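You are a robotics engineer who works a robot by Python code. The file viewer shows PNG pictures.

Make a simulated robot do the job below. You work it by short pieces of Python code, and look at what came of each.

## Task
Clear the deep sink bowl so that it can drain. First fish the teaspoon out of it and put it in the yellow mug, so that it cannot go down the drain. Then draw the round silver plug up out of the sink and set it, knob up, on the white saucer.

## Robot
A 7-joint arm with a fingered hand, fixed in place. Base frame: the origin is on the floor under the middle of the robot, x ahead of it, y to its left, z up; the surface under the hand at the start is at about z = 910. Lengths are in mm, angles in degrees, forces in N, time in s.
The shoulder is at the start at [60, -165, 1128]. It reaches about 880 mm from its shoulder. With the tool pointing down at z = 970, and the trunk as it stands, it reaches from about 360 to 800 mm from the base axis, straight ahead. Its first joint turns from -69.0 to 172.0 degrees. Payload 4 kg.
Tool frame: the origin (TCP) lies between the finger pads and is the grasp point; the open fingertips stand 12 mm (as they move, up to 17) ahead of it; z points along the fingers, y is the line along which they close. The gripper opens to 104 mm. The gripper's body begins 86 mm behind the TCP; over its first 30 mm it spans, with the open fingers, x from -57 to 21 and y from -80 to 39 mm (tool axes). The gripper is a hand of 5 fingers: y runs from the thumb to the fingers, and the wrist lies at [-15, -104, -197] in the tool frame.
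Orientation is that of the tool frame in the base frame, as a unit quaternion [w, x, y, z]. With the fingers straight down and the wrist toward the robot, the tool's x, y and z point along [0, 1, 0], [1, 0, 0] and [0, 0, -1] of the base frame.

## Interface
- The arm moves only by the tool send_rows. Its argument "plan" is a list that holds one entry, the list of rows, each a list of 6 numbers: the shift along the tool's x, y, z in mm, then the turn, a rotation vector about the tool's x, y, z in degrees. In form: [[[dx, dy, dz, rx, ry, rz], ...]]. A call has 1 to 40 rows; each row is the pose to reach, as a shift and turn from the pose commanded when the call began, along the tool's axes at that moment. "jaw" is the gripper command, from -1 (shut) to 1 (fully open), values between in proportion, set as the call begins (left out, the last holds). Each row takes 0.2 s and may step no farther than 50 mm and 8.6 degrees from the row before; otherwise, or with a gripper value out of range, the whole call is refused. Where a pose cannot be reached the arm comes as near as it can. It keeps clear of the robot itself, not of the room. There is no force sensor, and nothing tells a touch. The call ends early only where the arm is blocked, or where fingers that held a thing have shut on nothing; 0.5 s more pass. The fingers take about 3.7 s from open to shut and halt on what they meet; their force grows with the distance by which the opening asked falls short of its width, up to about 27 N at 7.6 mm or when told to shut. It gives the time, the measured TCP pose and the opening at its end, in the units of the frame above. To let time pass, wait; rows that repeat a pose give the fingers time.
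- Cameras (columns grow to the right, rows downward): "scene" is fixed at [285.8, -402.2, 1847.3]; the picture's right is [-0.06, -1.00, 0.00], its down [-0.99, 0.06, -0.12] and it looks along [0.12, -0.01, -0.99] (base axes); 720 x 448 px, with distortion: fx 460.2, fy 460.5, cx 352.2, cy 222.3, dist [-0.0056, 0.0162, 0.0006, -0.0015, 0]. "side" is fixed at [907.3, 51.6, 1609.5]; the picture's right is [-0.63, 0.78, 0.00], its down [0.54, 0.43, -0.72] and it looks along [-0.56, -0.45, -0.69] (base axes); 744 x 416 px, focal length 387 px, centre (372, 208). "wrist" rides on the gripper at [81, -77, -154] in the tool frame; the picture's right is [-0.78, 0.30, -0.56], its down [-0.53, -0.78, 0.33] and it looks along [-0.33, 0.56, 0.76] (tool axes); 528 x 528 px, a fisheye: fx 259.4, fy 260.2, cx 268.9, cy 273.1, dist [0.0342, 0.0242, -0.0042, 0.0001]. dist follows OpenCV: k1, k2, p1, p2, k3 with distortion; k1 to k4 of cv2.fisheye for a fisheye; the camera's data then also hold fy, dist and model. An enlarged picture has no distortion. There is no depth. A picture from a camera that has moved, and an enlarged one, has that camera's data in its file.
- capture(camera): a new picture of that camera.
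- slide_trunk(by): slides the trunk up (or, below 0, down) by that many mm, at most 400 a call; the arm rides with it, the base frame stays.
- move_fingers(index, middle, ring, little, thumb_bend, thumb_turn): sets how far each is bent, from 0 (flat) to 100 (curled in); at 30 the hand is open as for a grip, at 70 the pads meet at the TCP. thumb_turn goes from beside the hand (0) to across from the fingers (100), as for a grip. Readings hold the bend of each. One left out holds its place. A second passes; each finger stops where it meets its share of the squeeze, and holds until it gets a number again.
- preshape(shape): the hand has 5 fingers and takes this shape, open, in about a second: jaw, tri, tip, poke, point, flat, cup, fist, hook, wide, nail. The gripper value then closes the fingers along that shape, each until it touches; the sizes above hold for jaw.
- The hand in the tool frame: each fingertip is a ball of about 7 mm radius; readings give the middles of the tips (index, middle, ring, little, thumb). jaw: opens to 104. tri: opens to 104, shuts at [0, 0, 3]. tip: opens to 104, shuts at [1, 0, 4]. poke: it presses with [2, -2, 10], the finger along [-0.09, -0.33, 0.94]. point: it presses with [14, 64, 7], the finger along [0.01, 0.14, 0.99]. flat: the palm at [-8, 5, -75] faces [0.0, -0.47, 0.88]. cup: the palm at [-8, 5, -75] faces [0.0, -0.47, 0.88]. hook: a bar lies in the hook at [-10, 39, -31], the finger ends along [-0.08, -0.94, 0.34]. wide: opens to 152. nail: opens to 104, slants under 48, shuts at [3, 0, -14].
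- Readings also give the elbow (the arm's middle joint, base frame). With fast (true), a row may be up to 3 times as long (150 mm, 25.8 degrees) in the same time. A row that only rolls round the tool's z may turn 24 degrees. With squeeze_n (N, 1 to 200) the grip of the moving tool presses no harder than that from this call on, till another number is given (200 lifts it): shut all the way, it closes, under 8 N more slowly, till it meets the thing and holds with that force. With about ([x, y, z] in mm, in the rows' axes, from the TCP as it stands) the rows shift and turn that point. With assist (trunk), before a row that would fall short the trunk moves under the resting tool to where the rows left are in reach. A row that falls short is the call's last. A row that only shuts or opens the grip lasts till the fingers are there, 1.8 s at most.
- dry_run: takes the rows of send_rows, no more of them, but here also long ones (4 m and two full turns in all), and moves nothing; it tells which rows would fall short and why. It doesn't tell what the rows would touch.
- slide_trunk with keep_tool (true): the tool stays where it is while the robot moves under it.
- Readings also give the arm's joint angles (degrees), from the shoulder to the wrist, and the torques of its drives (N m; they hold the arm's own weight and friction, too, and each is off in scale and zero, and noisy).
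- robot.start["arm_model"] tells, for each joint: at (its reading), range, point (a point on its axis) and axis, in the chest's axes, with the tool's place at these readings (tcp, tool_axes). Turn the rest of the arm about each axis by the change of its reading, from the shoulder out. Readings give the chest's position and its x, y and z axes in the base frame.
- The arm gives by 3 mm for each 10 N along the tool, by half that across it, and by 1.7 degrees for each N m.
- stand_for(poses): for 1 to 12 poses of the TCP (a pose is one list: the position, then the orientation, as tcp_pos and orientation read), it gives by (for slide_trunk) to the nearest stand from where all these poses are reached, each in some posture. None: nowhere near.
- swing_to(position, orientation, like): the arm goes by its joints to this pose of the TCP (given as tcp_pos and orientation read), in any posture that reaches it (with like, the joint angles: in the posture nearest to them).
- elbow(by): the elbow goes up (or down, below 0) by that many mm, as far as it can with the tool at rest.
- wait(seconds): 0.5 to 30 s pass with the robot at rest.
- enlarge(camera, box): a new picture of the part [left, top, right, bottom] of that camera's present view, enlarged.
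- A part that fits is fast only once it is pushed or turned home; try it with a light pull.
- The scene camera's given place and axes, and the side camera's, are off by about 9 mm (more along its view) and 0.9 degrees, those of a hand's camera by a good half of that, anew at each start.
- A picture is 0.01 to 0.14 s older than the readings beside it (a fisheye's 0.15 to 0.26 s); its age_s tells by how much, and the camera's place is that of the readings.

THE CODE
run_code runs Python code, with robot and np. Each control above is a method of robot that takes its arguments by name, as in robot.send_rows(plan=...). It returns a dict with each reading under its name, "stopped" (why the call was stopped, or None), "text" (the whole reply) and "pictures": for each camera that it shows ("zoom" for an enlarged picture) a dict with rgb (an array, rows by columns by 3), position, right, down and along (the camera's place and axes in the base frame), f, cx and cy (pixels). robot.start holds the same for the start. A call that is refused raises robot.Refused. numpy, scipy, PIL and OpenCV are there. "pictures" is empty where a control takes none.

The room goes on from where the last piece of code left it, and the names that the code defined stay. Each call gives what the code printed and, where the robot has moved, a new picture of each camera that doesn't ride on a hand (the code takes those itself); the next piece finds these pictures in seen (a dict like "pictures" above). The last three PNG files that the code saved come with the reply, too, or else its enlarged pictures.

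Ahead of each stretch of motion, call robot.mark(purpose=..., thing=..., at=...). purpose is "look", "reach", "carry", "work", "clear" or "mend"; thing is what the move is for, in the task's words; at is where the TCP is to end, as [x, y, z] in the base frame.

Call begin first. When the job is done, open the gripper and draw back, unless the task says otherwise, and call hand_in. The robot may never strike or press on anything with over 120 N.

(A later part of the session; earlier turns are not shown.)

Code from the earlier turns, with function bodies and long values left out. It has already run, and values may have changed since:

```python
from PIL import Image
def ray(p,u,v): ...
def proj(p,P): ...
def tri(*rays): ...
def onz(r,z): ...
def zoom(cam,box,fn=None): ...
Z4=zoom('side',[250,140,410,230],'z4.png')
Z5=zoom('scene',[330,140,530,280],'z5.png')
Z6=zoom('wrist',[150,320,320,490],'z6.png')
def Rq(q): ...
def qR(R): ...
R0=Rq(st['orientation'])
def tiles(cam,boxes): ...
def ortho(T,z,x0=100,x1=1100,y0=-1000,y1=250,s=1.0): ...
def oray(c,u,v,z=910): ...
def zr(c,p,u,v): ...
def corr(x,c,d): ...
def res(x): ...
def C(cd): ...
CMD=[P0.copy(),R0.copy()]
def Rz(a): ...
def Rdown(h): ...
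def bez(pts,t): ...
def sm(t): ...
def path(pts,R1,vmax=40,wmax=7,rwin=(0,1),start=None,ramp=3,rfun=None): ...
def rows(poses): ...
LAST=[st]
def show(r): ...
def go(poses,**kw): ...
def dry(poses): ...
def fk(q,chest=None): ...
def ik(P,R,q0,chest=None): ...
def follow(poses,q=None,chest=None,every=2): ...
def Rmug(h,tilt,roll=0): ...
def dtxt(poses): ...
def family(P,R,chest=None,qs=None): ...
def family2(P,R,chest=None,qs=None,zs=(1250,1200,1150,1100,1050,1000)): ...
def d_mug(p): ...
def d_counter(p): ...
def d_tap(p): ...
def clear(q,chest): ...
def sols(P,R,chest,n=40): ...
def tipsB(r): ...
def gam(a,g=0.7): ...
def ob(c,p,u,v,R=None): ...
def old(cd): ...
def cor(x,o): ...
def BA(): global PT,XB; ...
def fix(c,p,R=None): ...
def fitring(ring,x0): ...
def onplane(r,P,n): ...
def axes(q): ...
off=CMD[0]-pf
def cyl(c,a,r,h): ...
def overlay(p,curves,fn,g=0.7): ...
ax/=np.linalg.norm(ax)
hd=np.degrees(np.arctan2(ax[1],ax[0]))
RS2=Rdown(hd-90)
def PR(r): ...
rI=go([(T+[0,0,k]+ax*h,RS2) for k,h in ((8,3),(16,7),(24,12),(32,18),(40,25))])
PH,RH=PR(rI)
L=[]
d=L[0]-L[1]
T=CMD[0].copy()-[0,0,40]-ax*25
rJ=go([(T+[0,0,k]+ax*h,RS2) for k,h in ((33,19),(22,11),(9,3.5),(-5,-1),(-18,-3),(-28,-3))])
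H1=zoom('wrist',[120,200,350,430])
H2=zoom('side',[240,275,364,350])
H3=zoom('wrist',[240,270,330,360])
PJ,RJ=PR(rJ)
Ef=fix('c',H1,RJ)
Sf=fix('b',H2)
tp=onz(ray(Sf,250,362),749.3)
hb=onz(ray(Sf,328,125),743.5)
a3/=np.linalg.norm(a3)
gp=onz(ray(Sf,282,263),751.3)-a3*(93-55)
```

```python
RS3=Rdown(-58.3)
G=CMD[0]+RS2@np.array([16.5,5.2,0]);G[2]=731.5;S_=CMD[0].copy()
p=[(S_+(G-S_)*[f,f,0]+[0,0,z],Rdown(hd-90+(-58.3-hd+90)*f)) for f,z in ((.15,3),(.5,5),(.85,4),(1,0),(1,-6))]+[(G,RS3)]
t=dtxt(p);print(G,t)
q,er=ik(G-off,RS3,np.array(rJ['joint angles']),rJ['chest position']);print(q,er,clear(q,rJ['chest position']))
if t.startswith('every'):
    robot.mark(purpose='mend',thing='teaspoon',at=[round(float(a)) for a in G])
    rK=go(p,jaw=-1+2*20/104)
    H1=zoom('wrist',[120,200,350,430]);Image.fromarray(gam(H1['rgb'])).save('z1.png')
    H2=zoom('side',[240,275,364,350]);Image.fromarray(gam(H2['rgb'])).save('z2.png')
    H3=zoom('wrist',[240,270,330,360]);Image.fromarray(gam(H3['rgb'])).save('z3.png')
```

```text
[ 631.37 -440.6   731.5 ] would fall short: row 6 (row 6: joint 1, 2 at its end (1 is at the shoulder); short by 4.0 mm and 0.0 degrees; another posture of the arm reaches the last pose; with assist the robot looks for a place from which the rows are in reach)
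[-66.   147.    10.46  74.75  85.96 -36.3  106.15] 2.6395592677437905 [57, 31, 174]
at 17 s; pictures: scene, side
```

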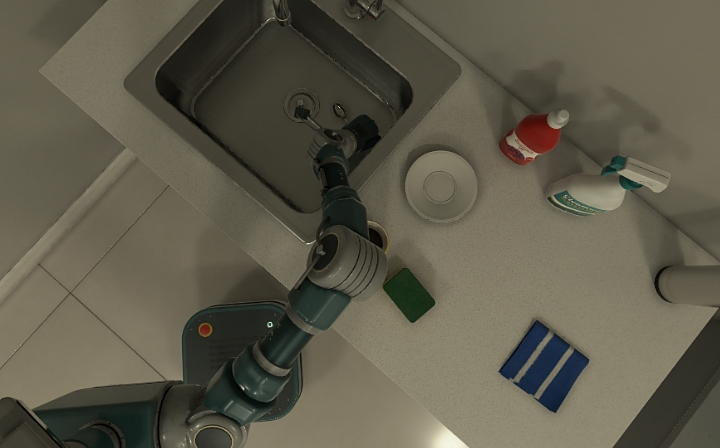

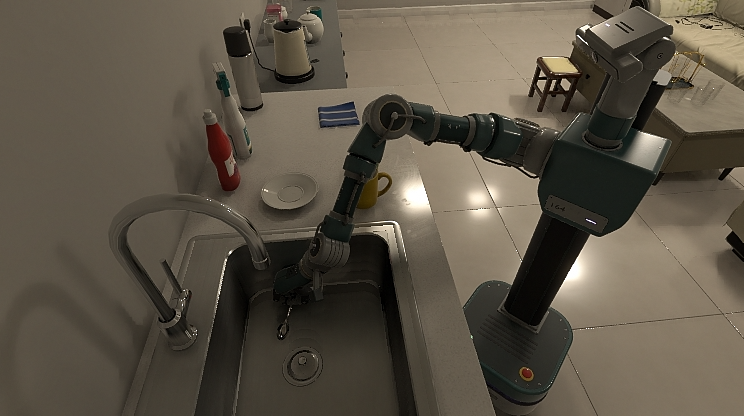

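```python
robot.mark(purpose='mend',thing='teaspoon',at=[round(float(a)) for a in G])
p=[(S_+(G-S_)*[f,f,0]+[0,0,z],Rdown(hd-90+(-58.3-hd+90)*f)) for f,z in ((.25,4),(.75,7),(1,7))]
r=go(p,jaw=-1+2*20/104)
assert not r['stopped']
rK=robot.slide_trunk(by=-12);show(rK);LAST[0]=rK;CMD[0]=CMD[0]+[0,0,-12]
def look3():
    global H1,H2,H3
    H1=zoom('wrist',[120,200,350,430]);Image.fromarray(gam(H1['rgb'])).save('z1.png')
    H2=zoom('side',[240,275,364,350]);Image.fromarray(gam(H2['rgb'])).save('z2.png')
    H3=zoom('wrist',[240,270,330,360]);Image.fromarray(gam(H3['rgb'])).save('z3.png')
look3()
```

```text
stopped None
time 18.4
tcp_pos [629.0, -438.7, 749.0]
orientation [-0.001, 0.962, 0.274, 0.001]
grip_width 20.1
bend [72.0, 93.0, 96.0, 96.0, 50.0, 100.0]
fingertips [[2.1, 18.9, -14.2], [-8.2, -3.5, -46.6], [-25.2, -5.7, -56.8], [-36.7, -8.2, -61.8], [2.0, -17.3, -15.2]]
joint angles [-66.1, 140.1, 21.4, 75.8, 79.0, -45.3, 103.2]
joint torques [20.94, 2.65, 2.47, -4.2, -0.68, -0.04, 0.09]
elbow [309.1, -376.6, 1149.3]
chest position [3.2, -3.1, 1059.3]
err [-2.37  1.9   0.2 ] [ 0.14 -0.08  0.1 ]
stopped None
time 19.0
tcp_pos [631.1, -440.0, 736.8]
orientation [-0.002, 0.962, 0.274, 0.001]
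grip_width 20.2
bend [72.0, 93.0, 95.0, 96.0, 50.0, 100.0]
fingertips [[2.1, 18.9, -14.2], [-8.2, -3.5, -46.6], [-24.9, -8.1, -56.1], [-36.4, -7.9, -61.2], [2.0, -17.3, -15.2]]
joint angles [-65.9, 140.7, 20.4, 75.7, 79.6, -44.6, 103.4]
joint torques [21.64, 2.85, 2.95, -4.44, -0.64, -0.26, 0.08]
elbow [311.5, -378.6, 1140.6]
chest position [3.6, -4.2, 1047.9]
at 19 s; pictures: scene, side, z1.png, z2.png, z3.png
```

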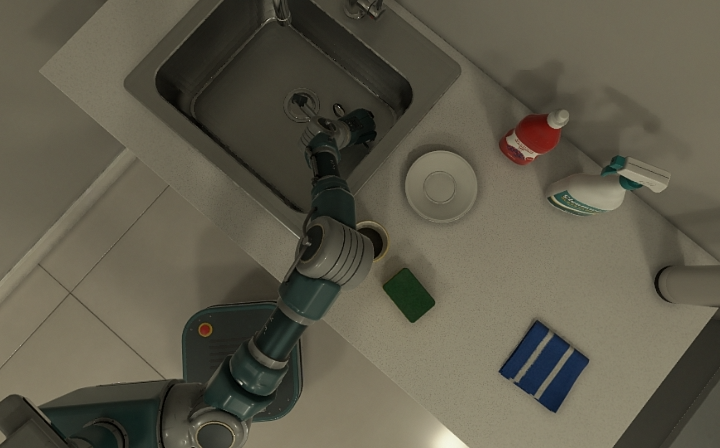

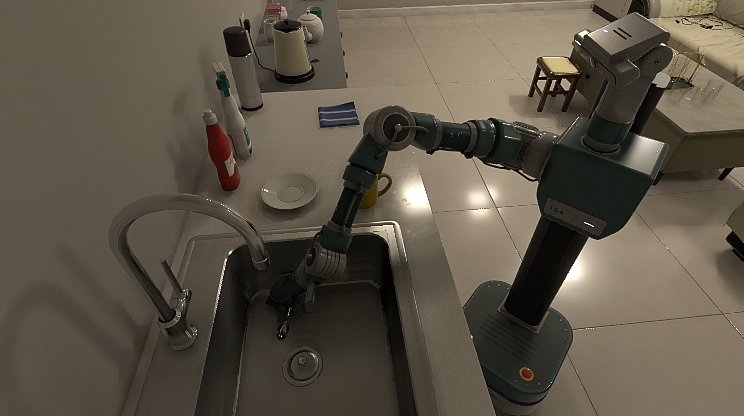

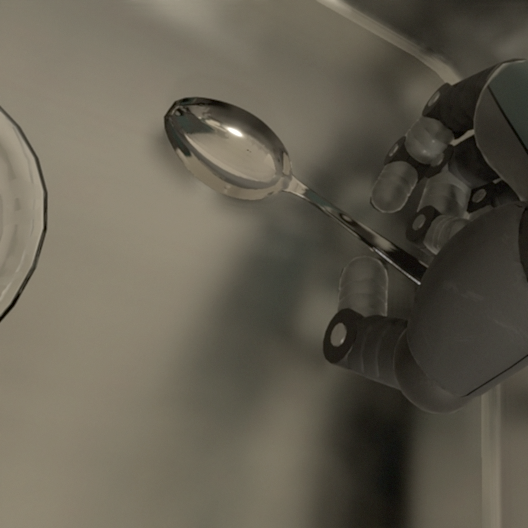

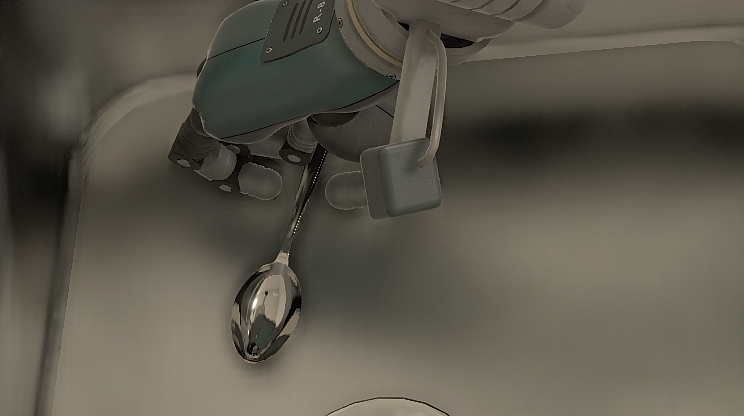

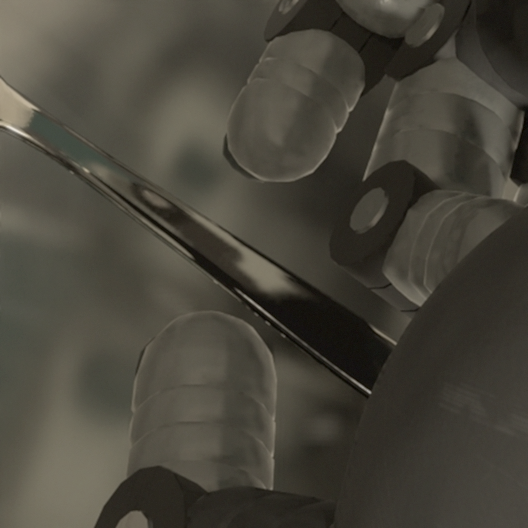

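```python
T=CMD[0]+RS3@np.array([0,0.4,5.4])
r=go([(T,RS3)])
rL=go([(T,RS3)]*4,jaw=-1,squeeze_n=12)
look3()
```

```text
stopped None
time 19.5
tcp_pos [630.3, -439.3, 732.5]
orientation [-0.001, 0.962, 0.274, 0.001]
grip_width 20.8
bend [72.0, 93.0, 95.0, 96.0, 50.0, 100.0]
fingertips [[2.9, 17.4, -14.2], [-8.2, -3.5, -46.6], [-24.9, -8.1, -56.1], [-36.4, -7.9, -61.2], [2.0, -17.3, -15.2]]
joint angles [-65.8, 142.7, 17.1, 75.3, 81.6, -42.0, 104.3]
joint torques [19.74, 2.63, 2.06, -3.94, -0.21, -0.04, 0.03]
elbow [319.6, -365.0, 1139.5]
chest position [3.4, -2.8, 1049.3]
err [-1.28  1.64  1.1 ] [ 0.14 -0.08  0.1 ]
stopped None
time 22.0
tcp_pos [630.3, -439.2, 732.0]
orientation [-0.001, 0.962, 0.274, 0.001]
grip_width 0.0
bend [77.0, 100.0, 100.0, 100.0, 100.0, 100.0]
fingertips [[5.4, 2.7, -14.8], [-7.7, -2.8, -58.2], [-24.9, -5.1, -65.5], [-37.9, -6.3, -69.8], [2.0, -6.4, -16.2]]
joint angles [-65.9, 142.7, 17.2, 75.3, 81.6, -42.0, 104.3]
joint torques [19.74, 2.59, 1.88, -4.34, -0.44, -0.3, 0.0]
elbow [319.6, -365.0, 1139.5]
chest position [3.4, -3.0, 1049.2]
err [-1.28  1.74  0.6 ] [ 0.14 -0.08  0.1 ]
at 22 s; pictures: scene, side, z1.png, z2.png, z3.png
```

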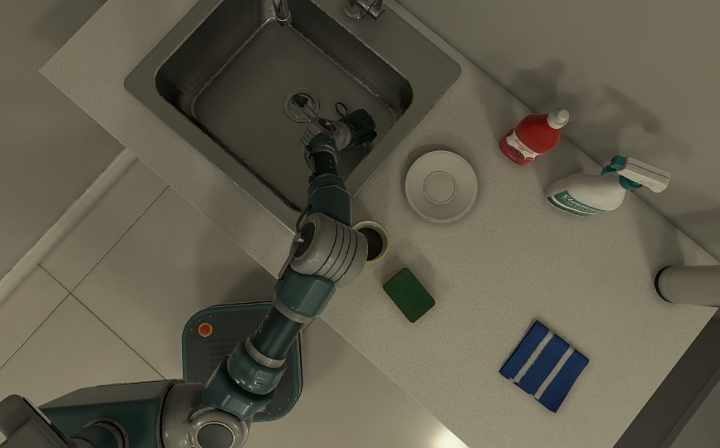

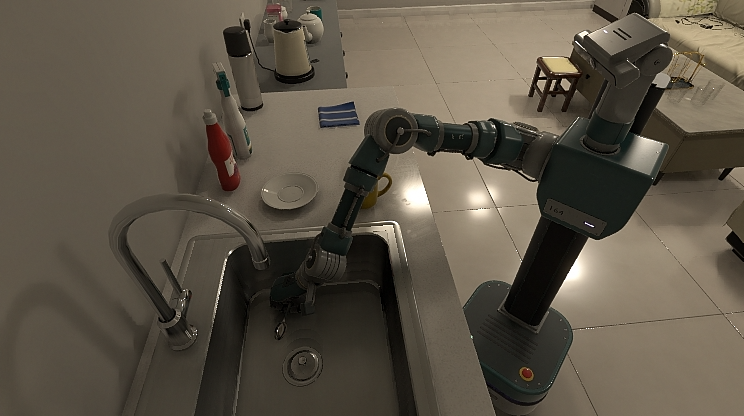

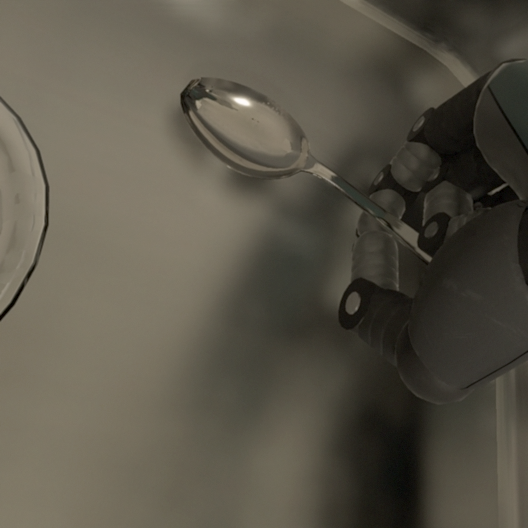

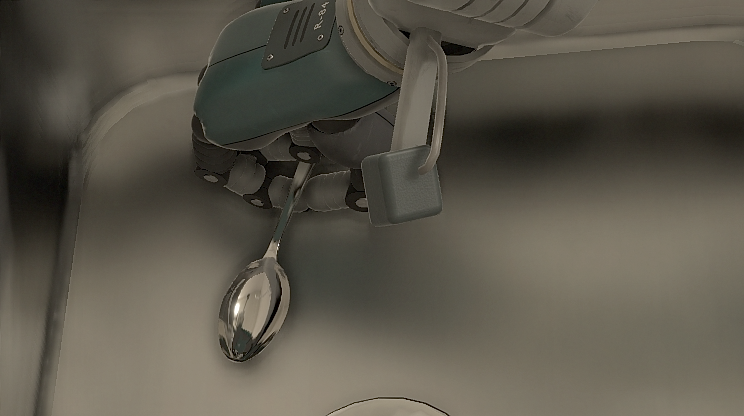

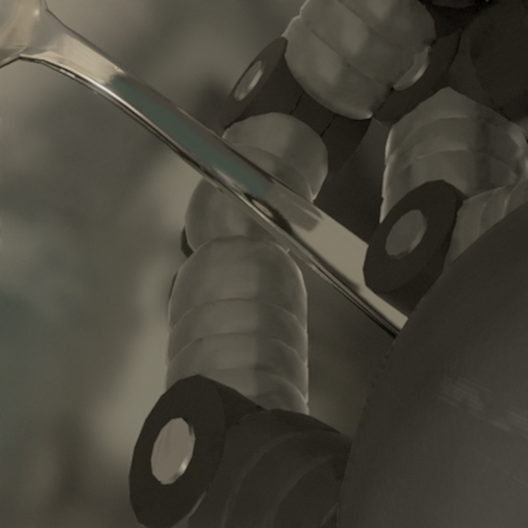

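```python
T=CMD[0]+[0,0,1.5]
rM=go([(T,RS3)]*3,jaw=-1+2*26/104)
look3()
```

```text
stopped None
time 22.9
tcp_pos [629.4, -438.4, 732.8]
orientation [-0.002, 0.962, 0.274, 0.001]
grip_width 25.8
bend [71.0, 94.0, 96.0, 96.0, 50.0, 100.0]
fingertips [[2.2, 19.8, -13.6], [-9.2, -4.5, -47.7], [-25.4, -7.1, -55.8], [-36.7, -8.6, -61.9], [2.2, -19.9, -14.7]]
joint angles [-65.7, 142.7, 17.2, 75.4, 81.8, -42.2, 104.1]
joint torques [21.08, 2.85, 2.38, -5.0, -0.54, -0.17, 0.07]
elbow [317.6, -364.9, 1145.4]
chest position [3.6, -3.2, 1049.2]
err [-2.18  2.54 -0.1 ] [ 0.25 -0.05  0.1 ]
at 23 s; pictures: scene, side, z1.png, z2.png, z3.png
```

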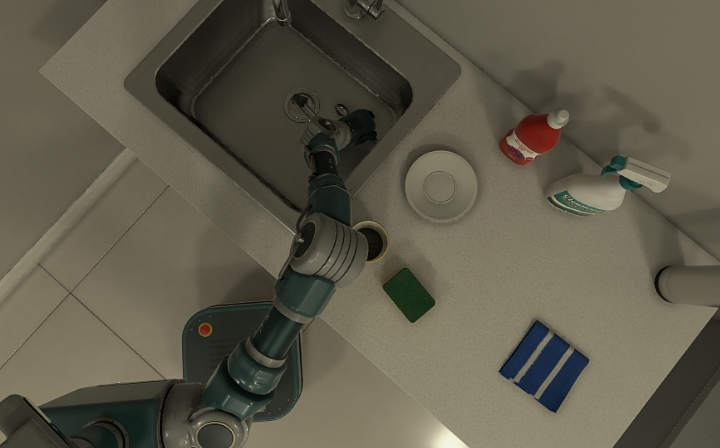

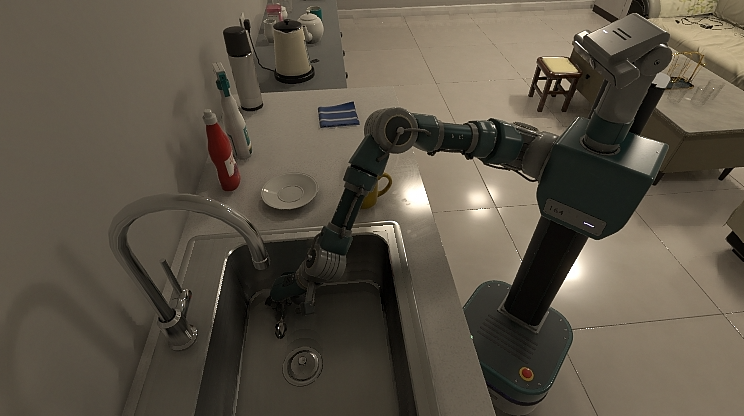

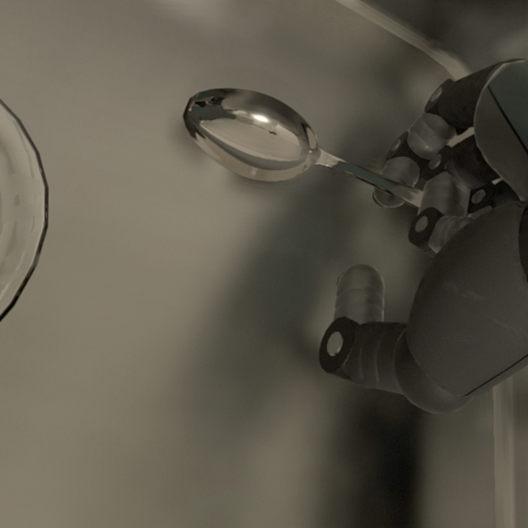

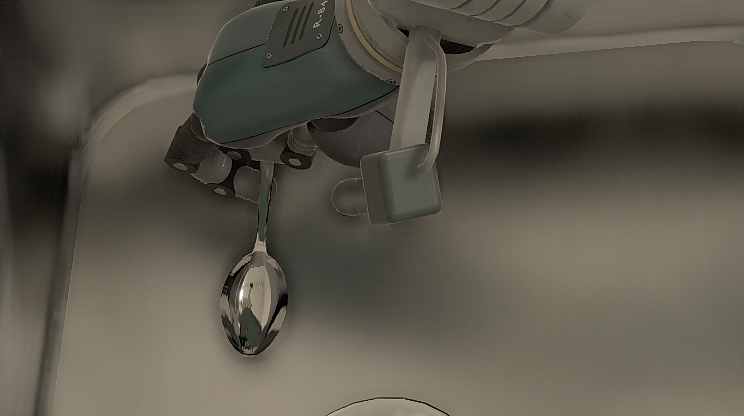

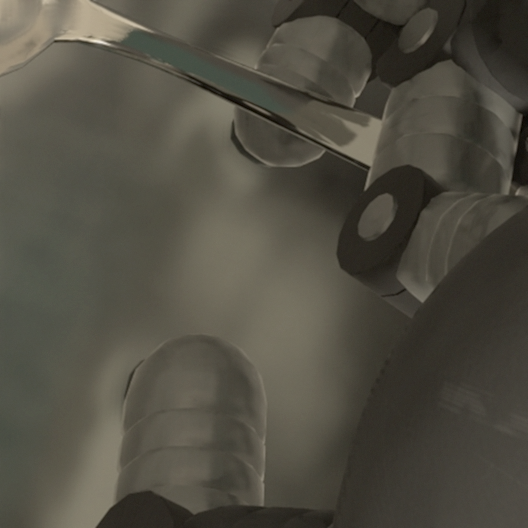

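```python
T=CMD[0].copy()
robot.mark(purpose='mend',thing='teaspoon',at=[627,-433,773])
rN=go([(T+RS3@np.array([0,y,-z]),RS3) for y,z in ((-2,11),(-4,20),(-6,28),(-8,35),(-9,40))],jaw=-1+2*64/104)
look3()
```

```text
stopped None
time 24.4
tcp_pos [625.0, -431.9, 772.6]
orientation [-0.001, 0.962, 0.274, 0.001]
grip_width 63.5
bend [48.0, 93.0, 95.0, 96.0, 39.0, 100.0]
fingertips [[0.3, 39.3, -1.5], [-8.9, -4.1, -46.4], [-25.4, -7.1, -55.8], [-36.7, -8.6, -61.9], [0.5, -40.5, -3.1]]
joint angles [-60.5, 139.4, 20.5, 79.6, 80.2, -48.1, 101.8]
joint torques [20.57, 3.43, 2.81, -4.26, -0.55, -0.23, -0.01]
elbow [296.6, -379.0, 1161.1]
chest position [2.3, -3.1, 1050.0]
err [-1.85  1.38 -0.3 ] [ 0.14 -0.08  0.1 ]
at 24 s; pictures: scene, side, z1.png, z2.png, z3.png
```

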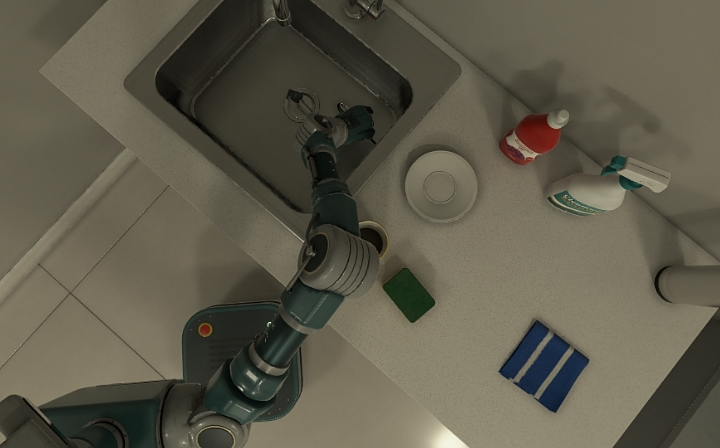

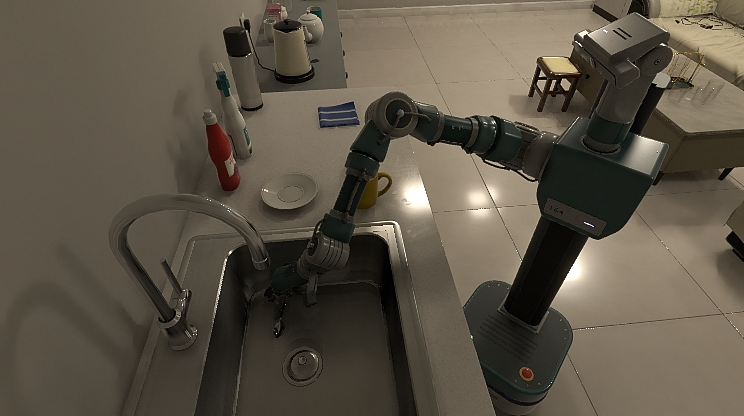

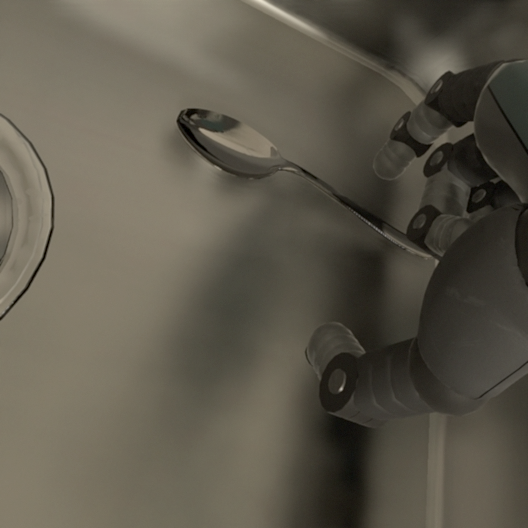

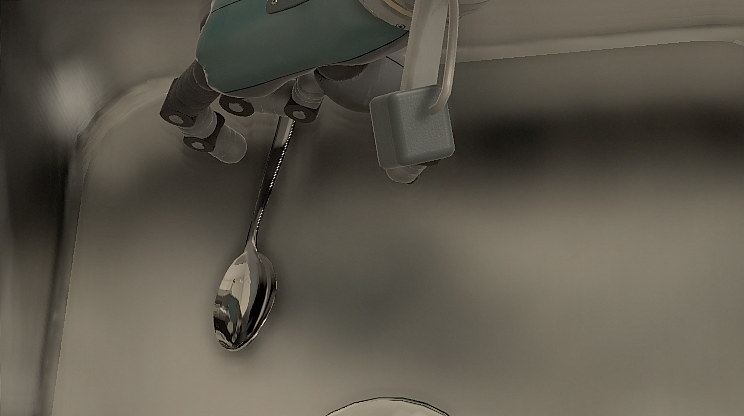

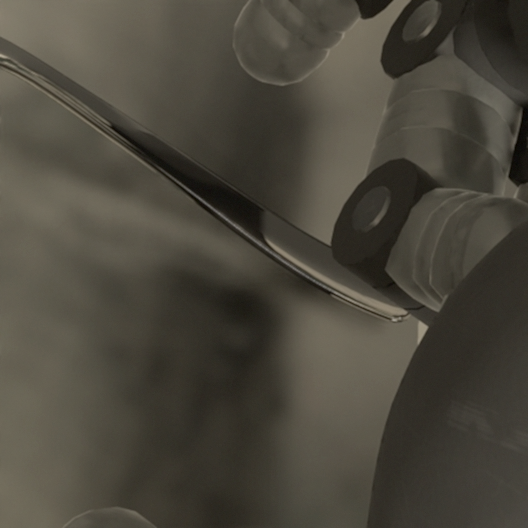

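```python
rO=robot.preshape(shape='tri');show(rO);LAST[0]=rO
look3()
```

```text
stopped None
time 25.3
tcp_pos [624.9, -431.9, 772.4]
orientation [-0.002, 0.962, 0.274, 0.001]
grip_width 100.3
bend [32.0, 33.0, 95.0, 96.0, 31.0, 97.0]
fingertips [[7.9, 57.3, 4.0], [-8.6, 56.6, 5.4], [-25.4, -7.1, -55.8], [-36.7, -8.6, -61.9], [-0.5, -59.2, 1.5]]
joint angles [-60.5, 139.4, 20.5, 79.6, 80.2, -48.1, 101.8]
joint torques [20.16, 3.83, 2.89, -4.5, -0.69, -0.15, 0.06]
elbow [296.6, -379.0, 1161.1]
chest position [2.3, -3.2, 1050.0]
at 25 s; pictures: scene, side, z1.png, z2.png, z3.png
```

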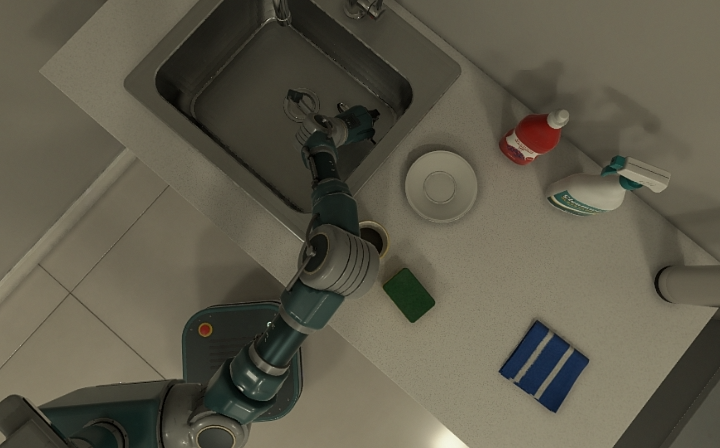

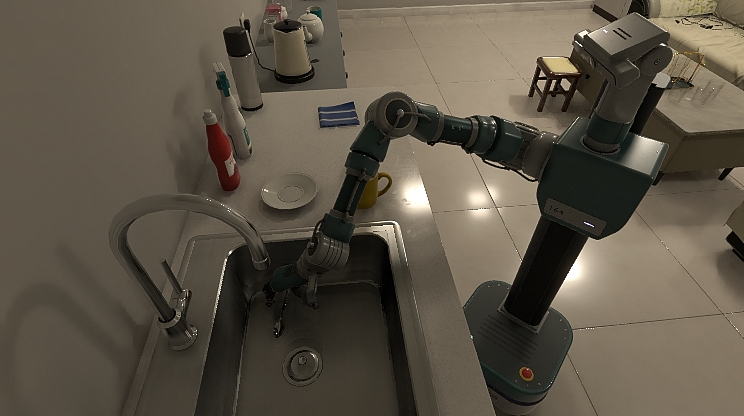

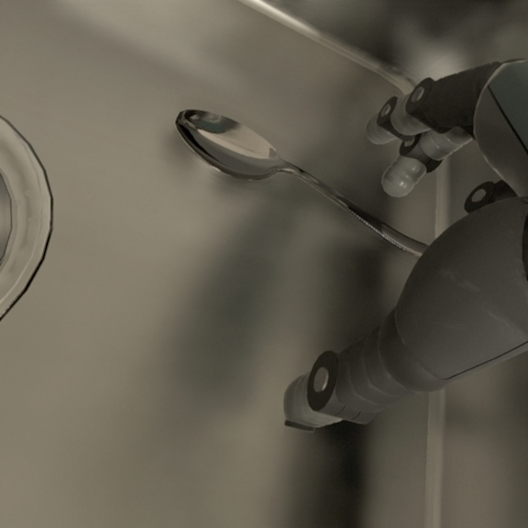

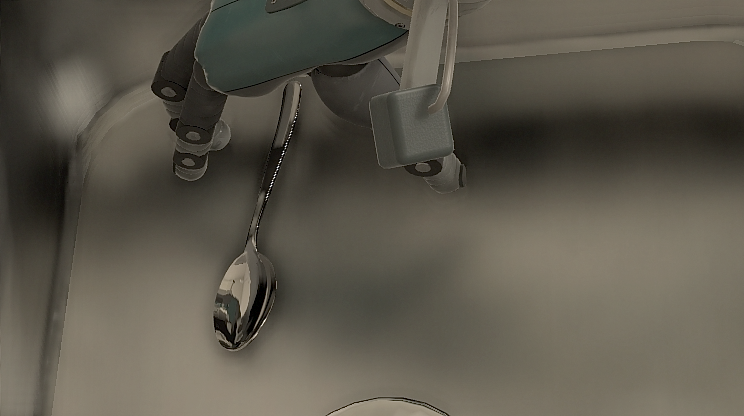

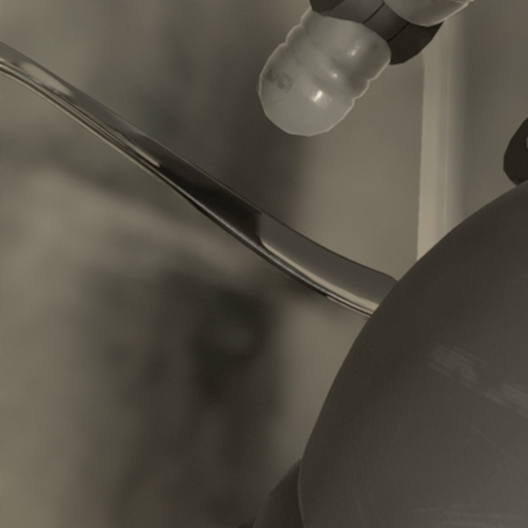

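```python
PO,RO=PR(rO);Ef=fix('c',H1,RO);Sf=fix('b',H2)
print(proj(Sf,tipsB(rO)[[0,1,4]]))
for a,b,z in (((179,114),(229,350),748.5),((287,167),(250,248),750.5)):
    P,rs=tri(ray(Ef,*a),ray(Sf,*b));print(P,rs,RO.T@(P-PO),'side',RO.T@(onz(ray(Sf,*b),z)-PO),'wrist',RO.T@(onz(ray(Ef,*a),z)-PO))
for b,z in (((262,200),748.5),((274,160),746),((295,80),743.3)): print('side',RO.T@(onz(ray(Sf,*b),z)-PO))
for a,z in (((320,185),748.5),((355,209),746),((410,245),742.5)): print('wrist',RO.T@(onz(ray(Ef,*a),z)-PO))
```

```text
[[191.26 167.24]
 [204.66 137.46]
 [450.17 174.22]]
[ 703.53 -409.94  742.56] [0.3, 0.3] [78.31 22.87 30.  ] side [81.03 21.15 24.08] wrist [78.51 19.3  24.07]
[ 664.31 -442.07  740.24] [0.6, 0.6] [28.04 29.52 32.15] side [34.09 25.58 21.92] wrist [30.58 24.06 21.91]
side [ 9.01 27.85 23.84]
side [-13.24  29.16  26.26]
side [-58.46  32.47  28.82]
wrist [12.82 26.5  23.85]
wrist [-8.67 27.22 26.28]
wrist [-45.65  28.78  29.67]
at 25 s; pictures: none, as the robot has not moved
```

```python
RS4=Rdown(-54.5);S_=CMD[0].copy()
G=S_+RS3@np.array([3.5,27,0]);G[2]=759
robot.mark(purpose='mend',thing='teaspoon',at=[round(float(G[0])),round(float(G[1])),751])
p=[]
for i in range(1,13):
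    f=float(sm(i/8));g=float(sm((i-4)/8))
    p.append((S_+(G-S_)*[f,f,g],Rdown(-58.3+3.8*f)))
t=dtxt(p+[(G-[0,0,11],RS4)]);print(t)
if t.startswith('every'):
    rP=go(p,jaw=-1+2*17/104,squeeze_n=200);look3()
```

```text
every row is in reach
stopped None
time 28.2
tcp_pos [640.5, -452.3, 759.7]
orientation [0.0, 0.952, 0.305, 0.002]
grip_width 18.8
bend [63.0, 64.0, 95.0, 96.0, 63.0, 100.0]
fingertips [[8.2, 16.3, 4.2], [-9.4, 15.4, 4.3], [-24.7, -6.9, -55.4], [-36.7, -8.6, -61.9], [-0.2, -15.9, 2.9]]
joint angles [-64.5, 138.6, 21.8, 73.5, 81.1, -43.4, 95.0]
joint torques [20.08, 3.37, 2.94, -5.17, -0.46, -0.1, 0.02]
elbow [301.9, -383.4, 1145.2]
chest position [2.3, -3.3, 1050.0]
err [-3.51  2.11  0.7 ] [ 0.07 -0.22  0.03]
at 28 s; pictures: scene, side, z1.png, z2.png, z3.png
```

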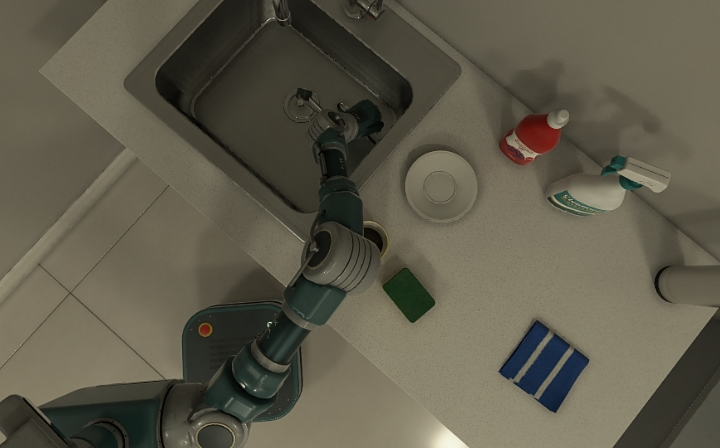

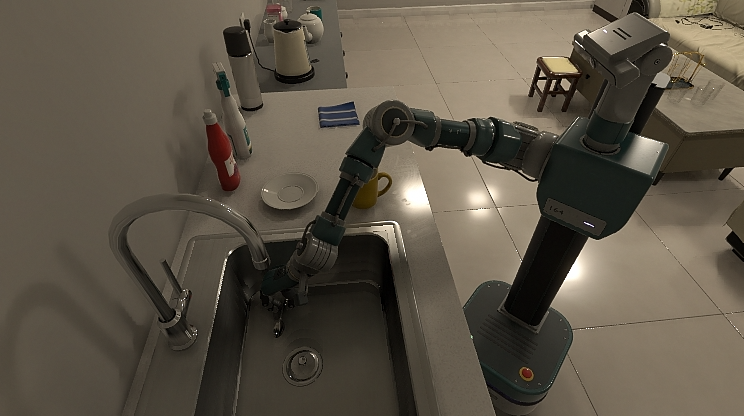

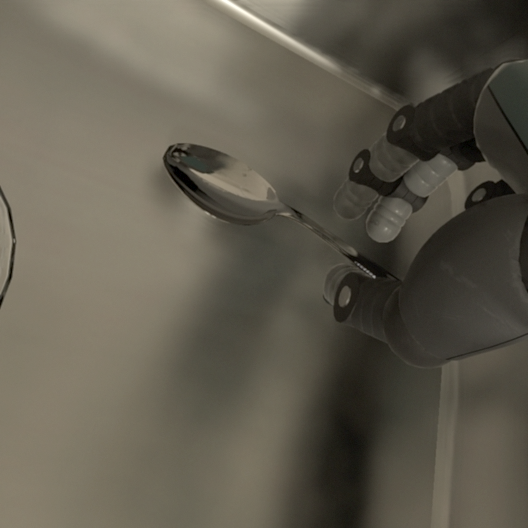

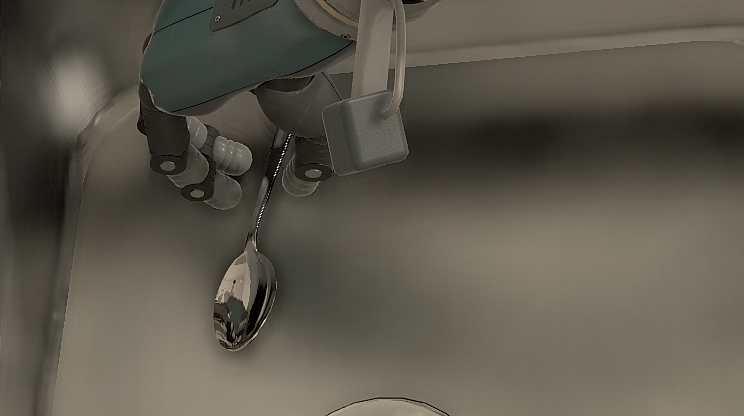

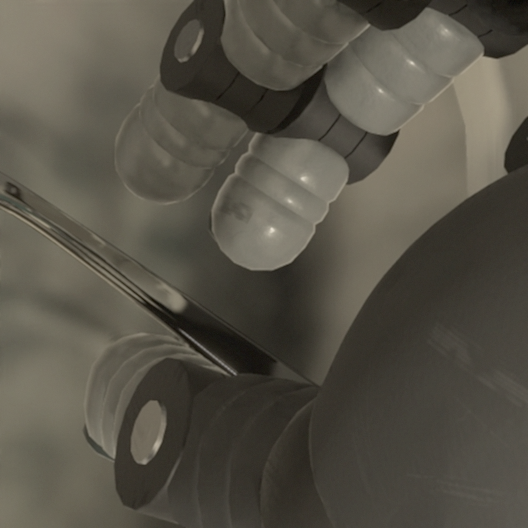

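```python
T=CMD[0]+RS4@np.array([0,0.5,8.2])
r=go([(T+[0,0,3],RS4),(T,RS4)])
rQ=go([(T,RS4)]*2,jaw=-1,squeeze_n=5);look3()
```

```text
stopped None
time 29.2
tcp_pos [642.7, -451.3, 750.6]
orientation [0.0, 0.952, 0.305, 0.003]
grip_width 18.8
bend [63.0, 64.0, 95.0, 96.0, 63.0, 100.0]
fingertips [[8.2, 16.3, 4.2], [-9.4, 15.4, 4.3], [-24.7, -6.9, -55.4], [-36.7, -8.6, -61.9], [0.3, -16.1, 2.5]]
joint angles [-65.8, 139.0, 22.0, 72.6, 80.9, -42.8, 95.5]
joint torques [20.36, 3.13, 2.69, -4.16, -0.5, -0.05, 0.03]
elbow [306.2, -383.0, 1137.2]
chest position [2.3, -3.2, 1050.0]
err [-1.61  3.52 -0.2 ] [ 0.1  -0.33  0.03]
stopped None
time 30.9
tcp_pos [642.5, -451.2, 751.0]
orientation [0.0, 0.953, 0.305, 0.003]
grip_width 1.7
bend [68.0, 69.0, 99.0, 100.0, 69.0, 100.0]
fingertips [[9.2, 7.6, 3.6], [-9.4, 7.7, 4.0], [-24.8, -7.3, -62.1], [-36.2, -6.9, -68.8], [0.4, -8.3, 3.1]]
joint angles [-65.8, 139.0, 22.1, 72.6, 81.0, -42.8, 95.4]
joint torques [19.45, 3.24, 2.43, -4.05, -0.41, -0.1, 0.05]
elbow [306.2, -383.0, 1137.2]
chest position [2.1, -3.0, 1050.0]
err [-1.81  3.62  0.2 ] [ 0.1  -0.33 -0.01]
at 31 s; pictures: scene, side, z1.png, z2.png, z3.png
```

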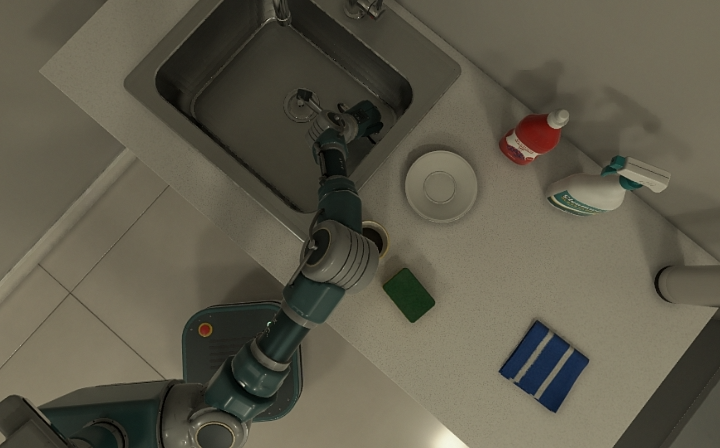

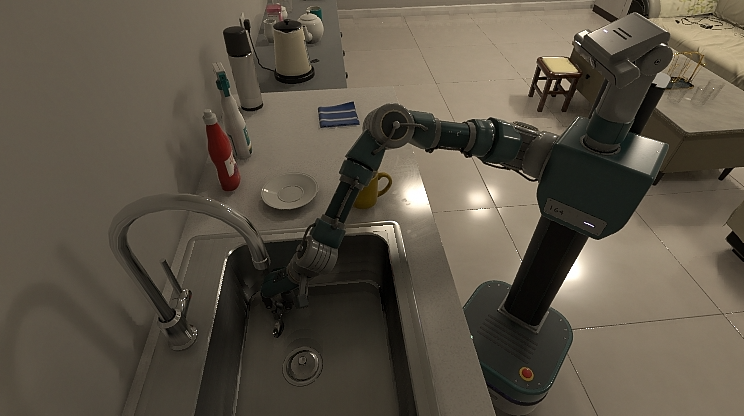

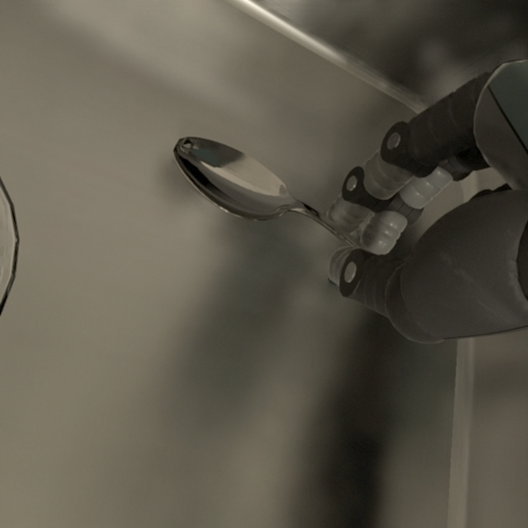

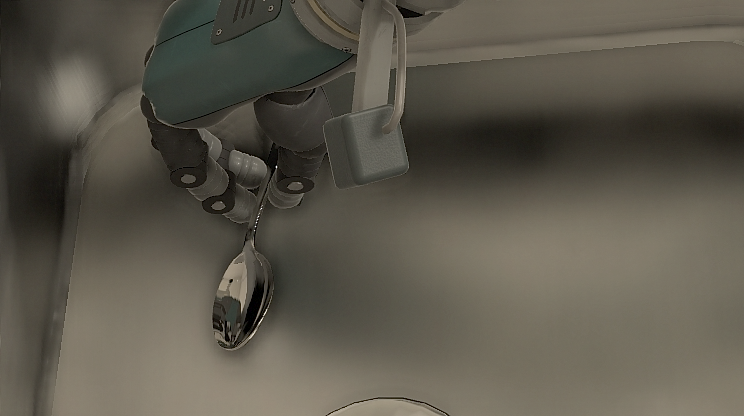

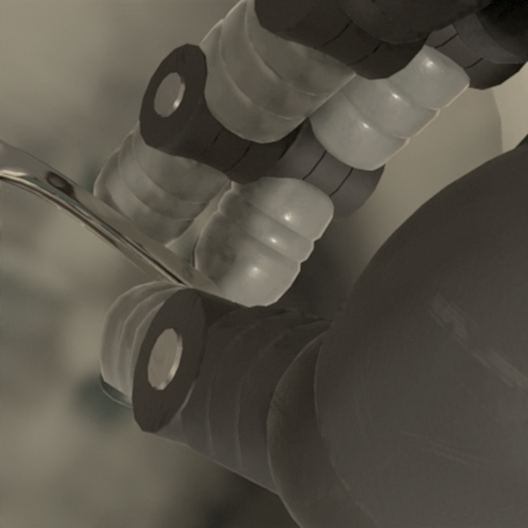

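```python
robot.mark(purpose='carry',thing='teaspoon',at=[355,-448,1015])
T=CMD[0].copy()
rR=go([(T+[0,0,k],RS4) for k in (0.3,1,4,11,19,27)]);look3()
```

```text
stopped None
time 32.6
tcp_pos [642.5, -453.4, 778.1]
orientation [-0.001, 0.953, 0.304, 0.003]
grip_width 1.6
bend [69.0, 69.0, 100.0, 100.0, 70.0, 100.0]
fingertips [[9.2, 7.6, 3.6], [-9.4, 7.7, 4.0], [-24.9, -5.8, -64.2], [-37.3, -6.1, -70.4], [0.4, -8.3, 3.1]]
joint angles [-62.4, 138.2, 22.2, 73.8, 82.3, -45.0, 92.8]
joint torques [20.45, 3.97, 3.25, -4.87, -0.51, -0.09, 0.02]
elbow [297.4, -385.8, 1153.7]
chest position [2.3, -3.3, 1050.0]
err [-1.81  1.42  0.3 ] [ 0.21 -0.29 -0.12]
at 33 s; pictures: scene, side, z1.png, z2.png, z3.png
```

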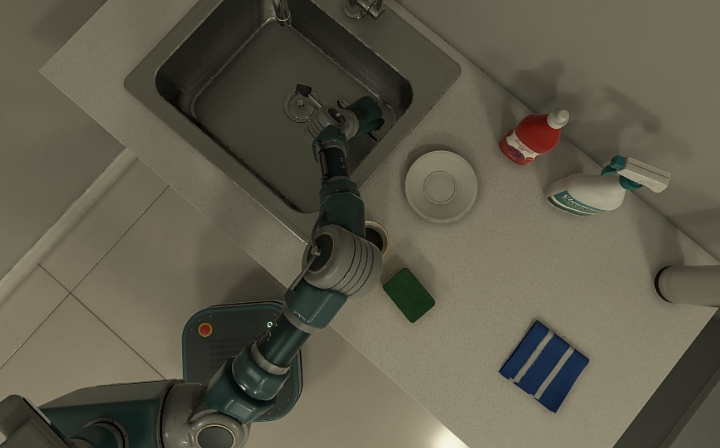

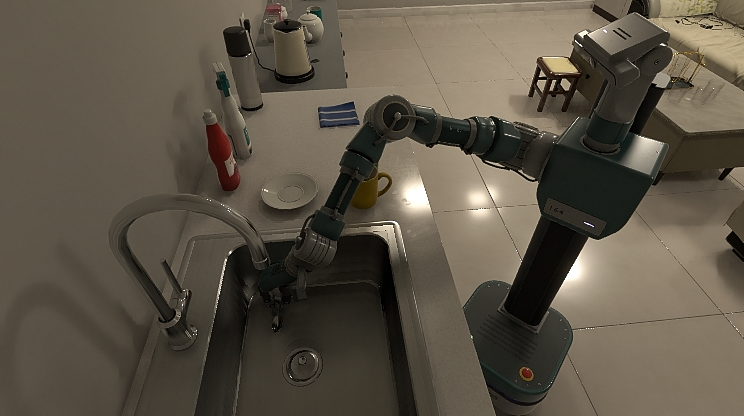

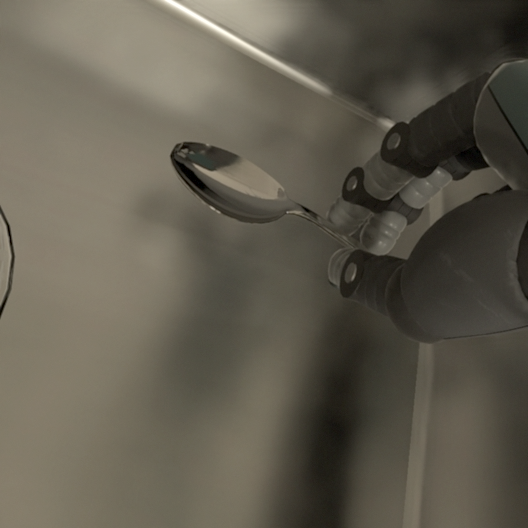

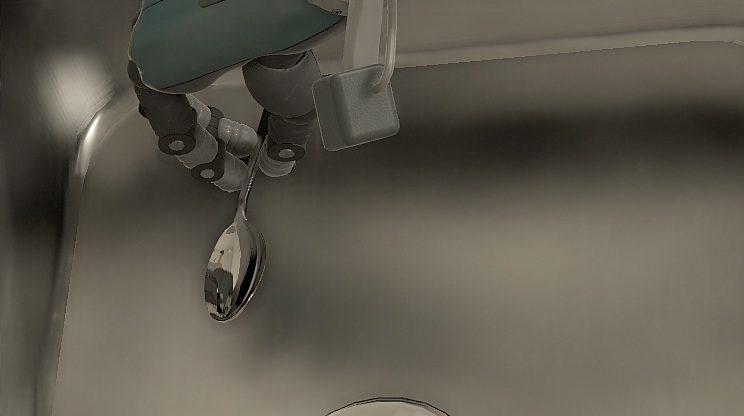

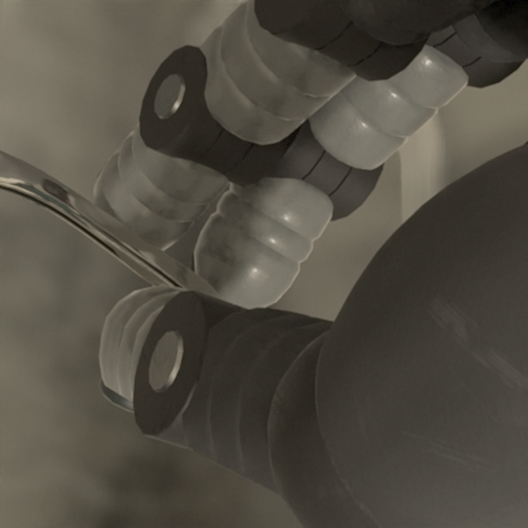

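```python
PH,RH=PR(rR);Ef=fix('c',H1,RH);Sf=fix('b',H2)
for a,b in (((174,147),(221,322)),((291,206),(240,218))):
    P,rs=tri(ray(Ef,*a),ray(Sf,*b));print(P,rs,RH.T@(P-PH))
mr=[(fix('b',Z4),[(447,150),(596,146),(525,102),(520,194)]),(fix('c',Z6,R0),[(193,165),(260,91),(255,228),(314,145)]),(fix('a',Z5),[(229,327),(162,259),(160,396)])]
print(fitring(mr,[340,-440,1006,40]))
print('dark',fitring([(fix('c',Z6,R0),[(257,152),(237,110),(222,201),(250,178)]),(fix('a',Z5),[(208,335),(155,281),(156,388)])],[340,-440,920,30]))
sr=[(fix('b',Z4),[(54,245),(319,222),(205,149),(170,321)]),(fix('a',Z5),[(279,150),(513,150),(396,33),(396,265)])]
print('saucer rim',fitring(sr,[446,-601,930,72]))
sr=[(fix('b',Z4),[(131,252),(251,244),(197,208),(184,288)]),(fix('a',Z5),[(338,152),(445,152),(392,99),(392,205)])]
print('saucer ring',fitring(sr,[446,-601,920,33]))
for h,tl in ((45,62),(55,62),(65,62),(75,62)):
    Rm=Rmug(h,tl)
    p2=path([[640,-440,1000],[500,-440,1130],[355,-448,1110]],Rm,rwin=(0.25,1),vmax=34,wmax=6.5)
    pp=p2+path([[355,-448,1008]],Rm,vmax=30,start=p2[-1])
    print(h,len(p2),dtxt(pp));follow(pp,every=8)
```

```text
[ 702.96 -409.51  767.02] [0.0, 0.0] [74.64 -0.77 11.55]
[ 665.82 -438.85  770.21] [0.0, 0.0] [27.39  1.64  8.07]
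(array([ 338.8 , -437.56, 1006.21,   39.97]), array([ 0.45, -0.74, -0.54, -1.11,  2.27, -0.08, -0.41,  0.28,  0.67,
       -0.26, -0.54]))
dark (array([ 339.67, -438.43,  922.6 ,   33.8 ]), array([-0.33, -0.06, -0.23,  0.48, -0.04,  0.13,  0.05]))
saucer rim (array([ 445.18, -600.93,  930.88,   74.64]), array([ 0.12,  0.48, -0.45, -0.45, -0.21,  0.02,  0.37,  0.12]))
saucer ring (array([ 445.12, -600.53,  918.41,   34.51]), array([-0.34, -0.09,  0.03,  0.05, -0.06,  0.11,  0.24,  0.06]))
45 25 every row is in reach
0 [ 644. -454.  789.] [-62. 138.  23.  72.  84. -46.  90.] 0.0 elb [ 298. -386. 1153.] wr [ 571. -378.  986.]
8 [ 582. -444.  998.] [-26. 132.  17.  94.  78. -59.  69.] 0.0 elb [ 181. -413. 1250.] wr [ 486. -348. 1175.]
16 [ 499. -443. 1079.] [ 14. 124.  -6. 118.  63. -47.  29.] 0.0 elb [  37. -447. 1238.] wr [ 341. -352. 1209.]
24 [ 355. -448. 1110.] [ 67. 137. -45. 131. 107. -32. -57.] 0.0 elb [-152. -407. 1157.] wr [ 163. -404. 1216.]
30 [ 355. -448. 1008.] [ 69. 137. -67. 139.  79. -18. -42.] 0.0 elb [-156. -409. 1142.] wr [ 163. -404. 1114.]
55 26 every row is in reach
0 [ 644. -454.  789.] [-62. 138.  23.  72.  84. -46.  90.] 0.0 elb [ 298. -386. 1153.] wr [ 571. -378.  986.]
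8 [ 583. -444.  995.] [-26. 131.  17.  95.  77. -58.  69.] 0.0 elb [ 177. -417. 1247.] wr [ 482. -351. 1172.]
16 [ 506. -443. 1074.] [ 15. 122.  -8. 118.  64. -43.  27.] 0.0 elb [  33. -453. 1227.] wr [ 340. -366. 1203.]
24 [ 366. -447. 1111.] [ 75. 130. -50. 126. 119. -39. -76.] 0.0 elb [-135. -435. 1115.] wr [ 169. -437. 1217.]
31 [ 355. -448. 1008.] [ 81. 135. -73. 134. 113. -26. -85.] 0.0 elb [-161. -419. 1091.] wr [ 158. -438. 1114.]
65 27 every row is in reach
0 [ 644. -454.  789.] [-62. 138.  23.  72.  84. -46.  90.] 0.0 elb [ 298. -386. 1153.] wr [ 571. -378.  986.]
8 [ 584. -444.  994.] [-25. 130.  16.  96.  76. -57.  69.] 0.0 elb [ 174. -420. 1244.] wr [ 478. -354. 1169.]
16 [ 513. -443. 1070.] [ 17. 121. -11. 117.  65. -38.  25.] 0.0 elb [  29. -458. 1219.] wr [ 340. -380. 1197.]
24 [ 389. -446. 1112.] [ 78. 123. -52. 119. 126. -44. -86.] 0.0 elb [-105. -457. 1099.] wr [ 192. -465. 1218.]
32 [ 355. -448. 1008.] [  90.  132.  -77.  127.  129.  -38. -105.] 0.0 elb [-152. -429. 1053.] wr [ 160. -472. 1114.]
75 28 every row is in reach
0 [ 644. -454.  789.] [-62. 138.  23.  72.  84. -46.  90.] 0.0 elb [ 298. -386. 1154.] wr [ 571. -378.  987.]
8 [ 585. -444.  992.] [-25. 129.  16.  96.  75. -55.  69.] 0.0 elb [ 170. -424. 1241.] wr [ 475. -357. 1166.]
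16 [ 518. -443. 1066.] [ 19. 120. -14. 115.  66. -32.  24.] 0.0 elb [  26. -460. 1214.] wr [ 339. -393. 1190.]
24 [ 415. -445. 1110.] [ 77. 117. -52. 114. 131. -46. -91.] 0.0 elb [ -75. -473. 1094.] wr [ 222. -486. 1214.]
32 [ 355. -448. 1017.] [  93.  129.  -77.  120.  139.  -49. -118.] 0.0 elb [-137. -440. 1044.] wr [ 167. -506. 1122.]
33 [ 355. -448. 1008.] [  93.  129.  -79.  120.  139.  -48. -119.] 0.0 elb [-139. -439. 1042.] wr [ 167. -506. 1114.]
at 33 s; pictures: scene, side
```

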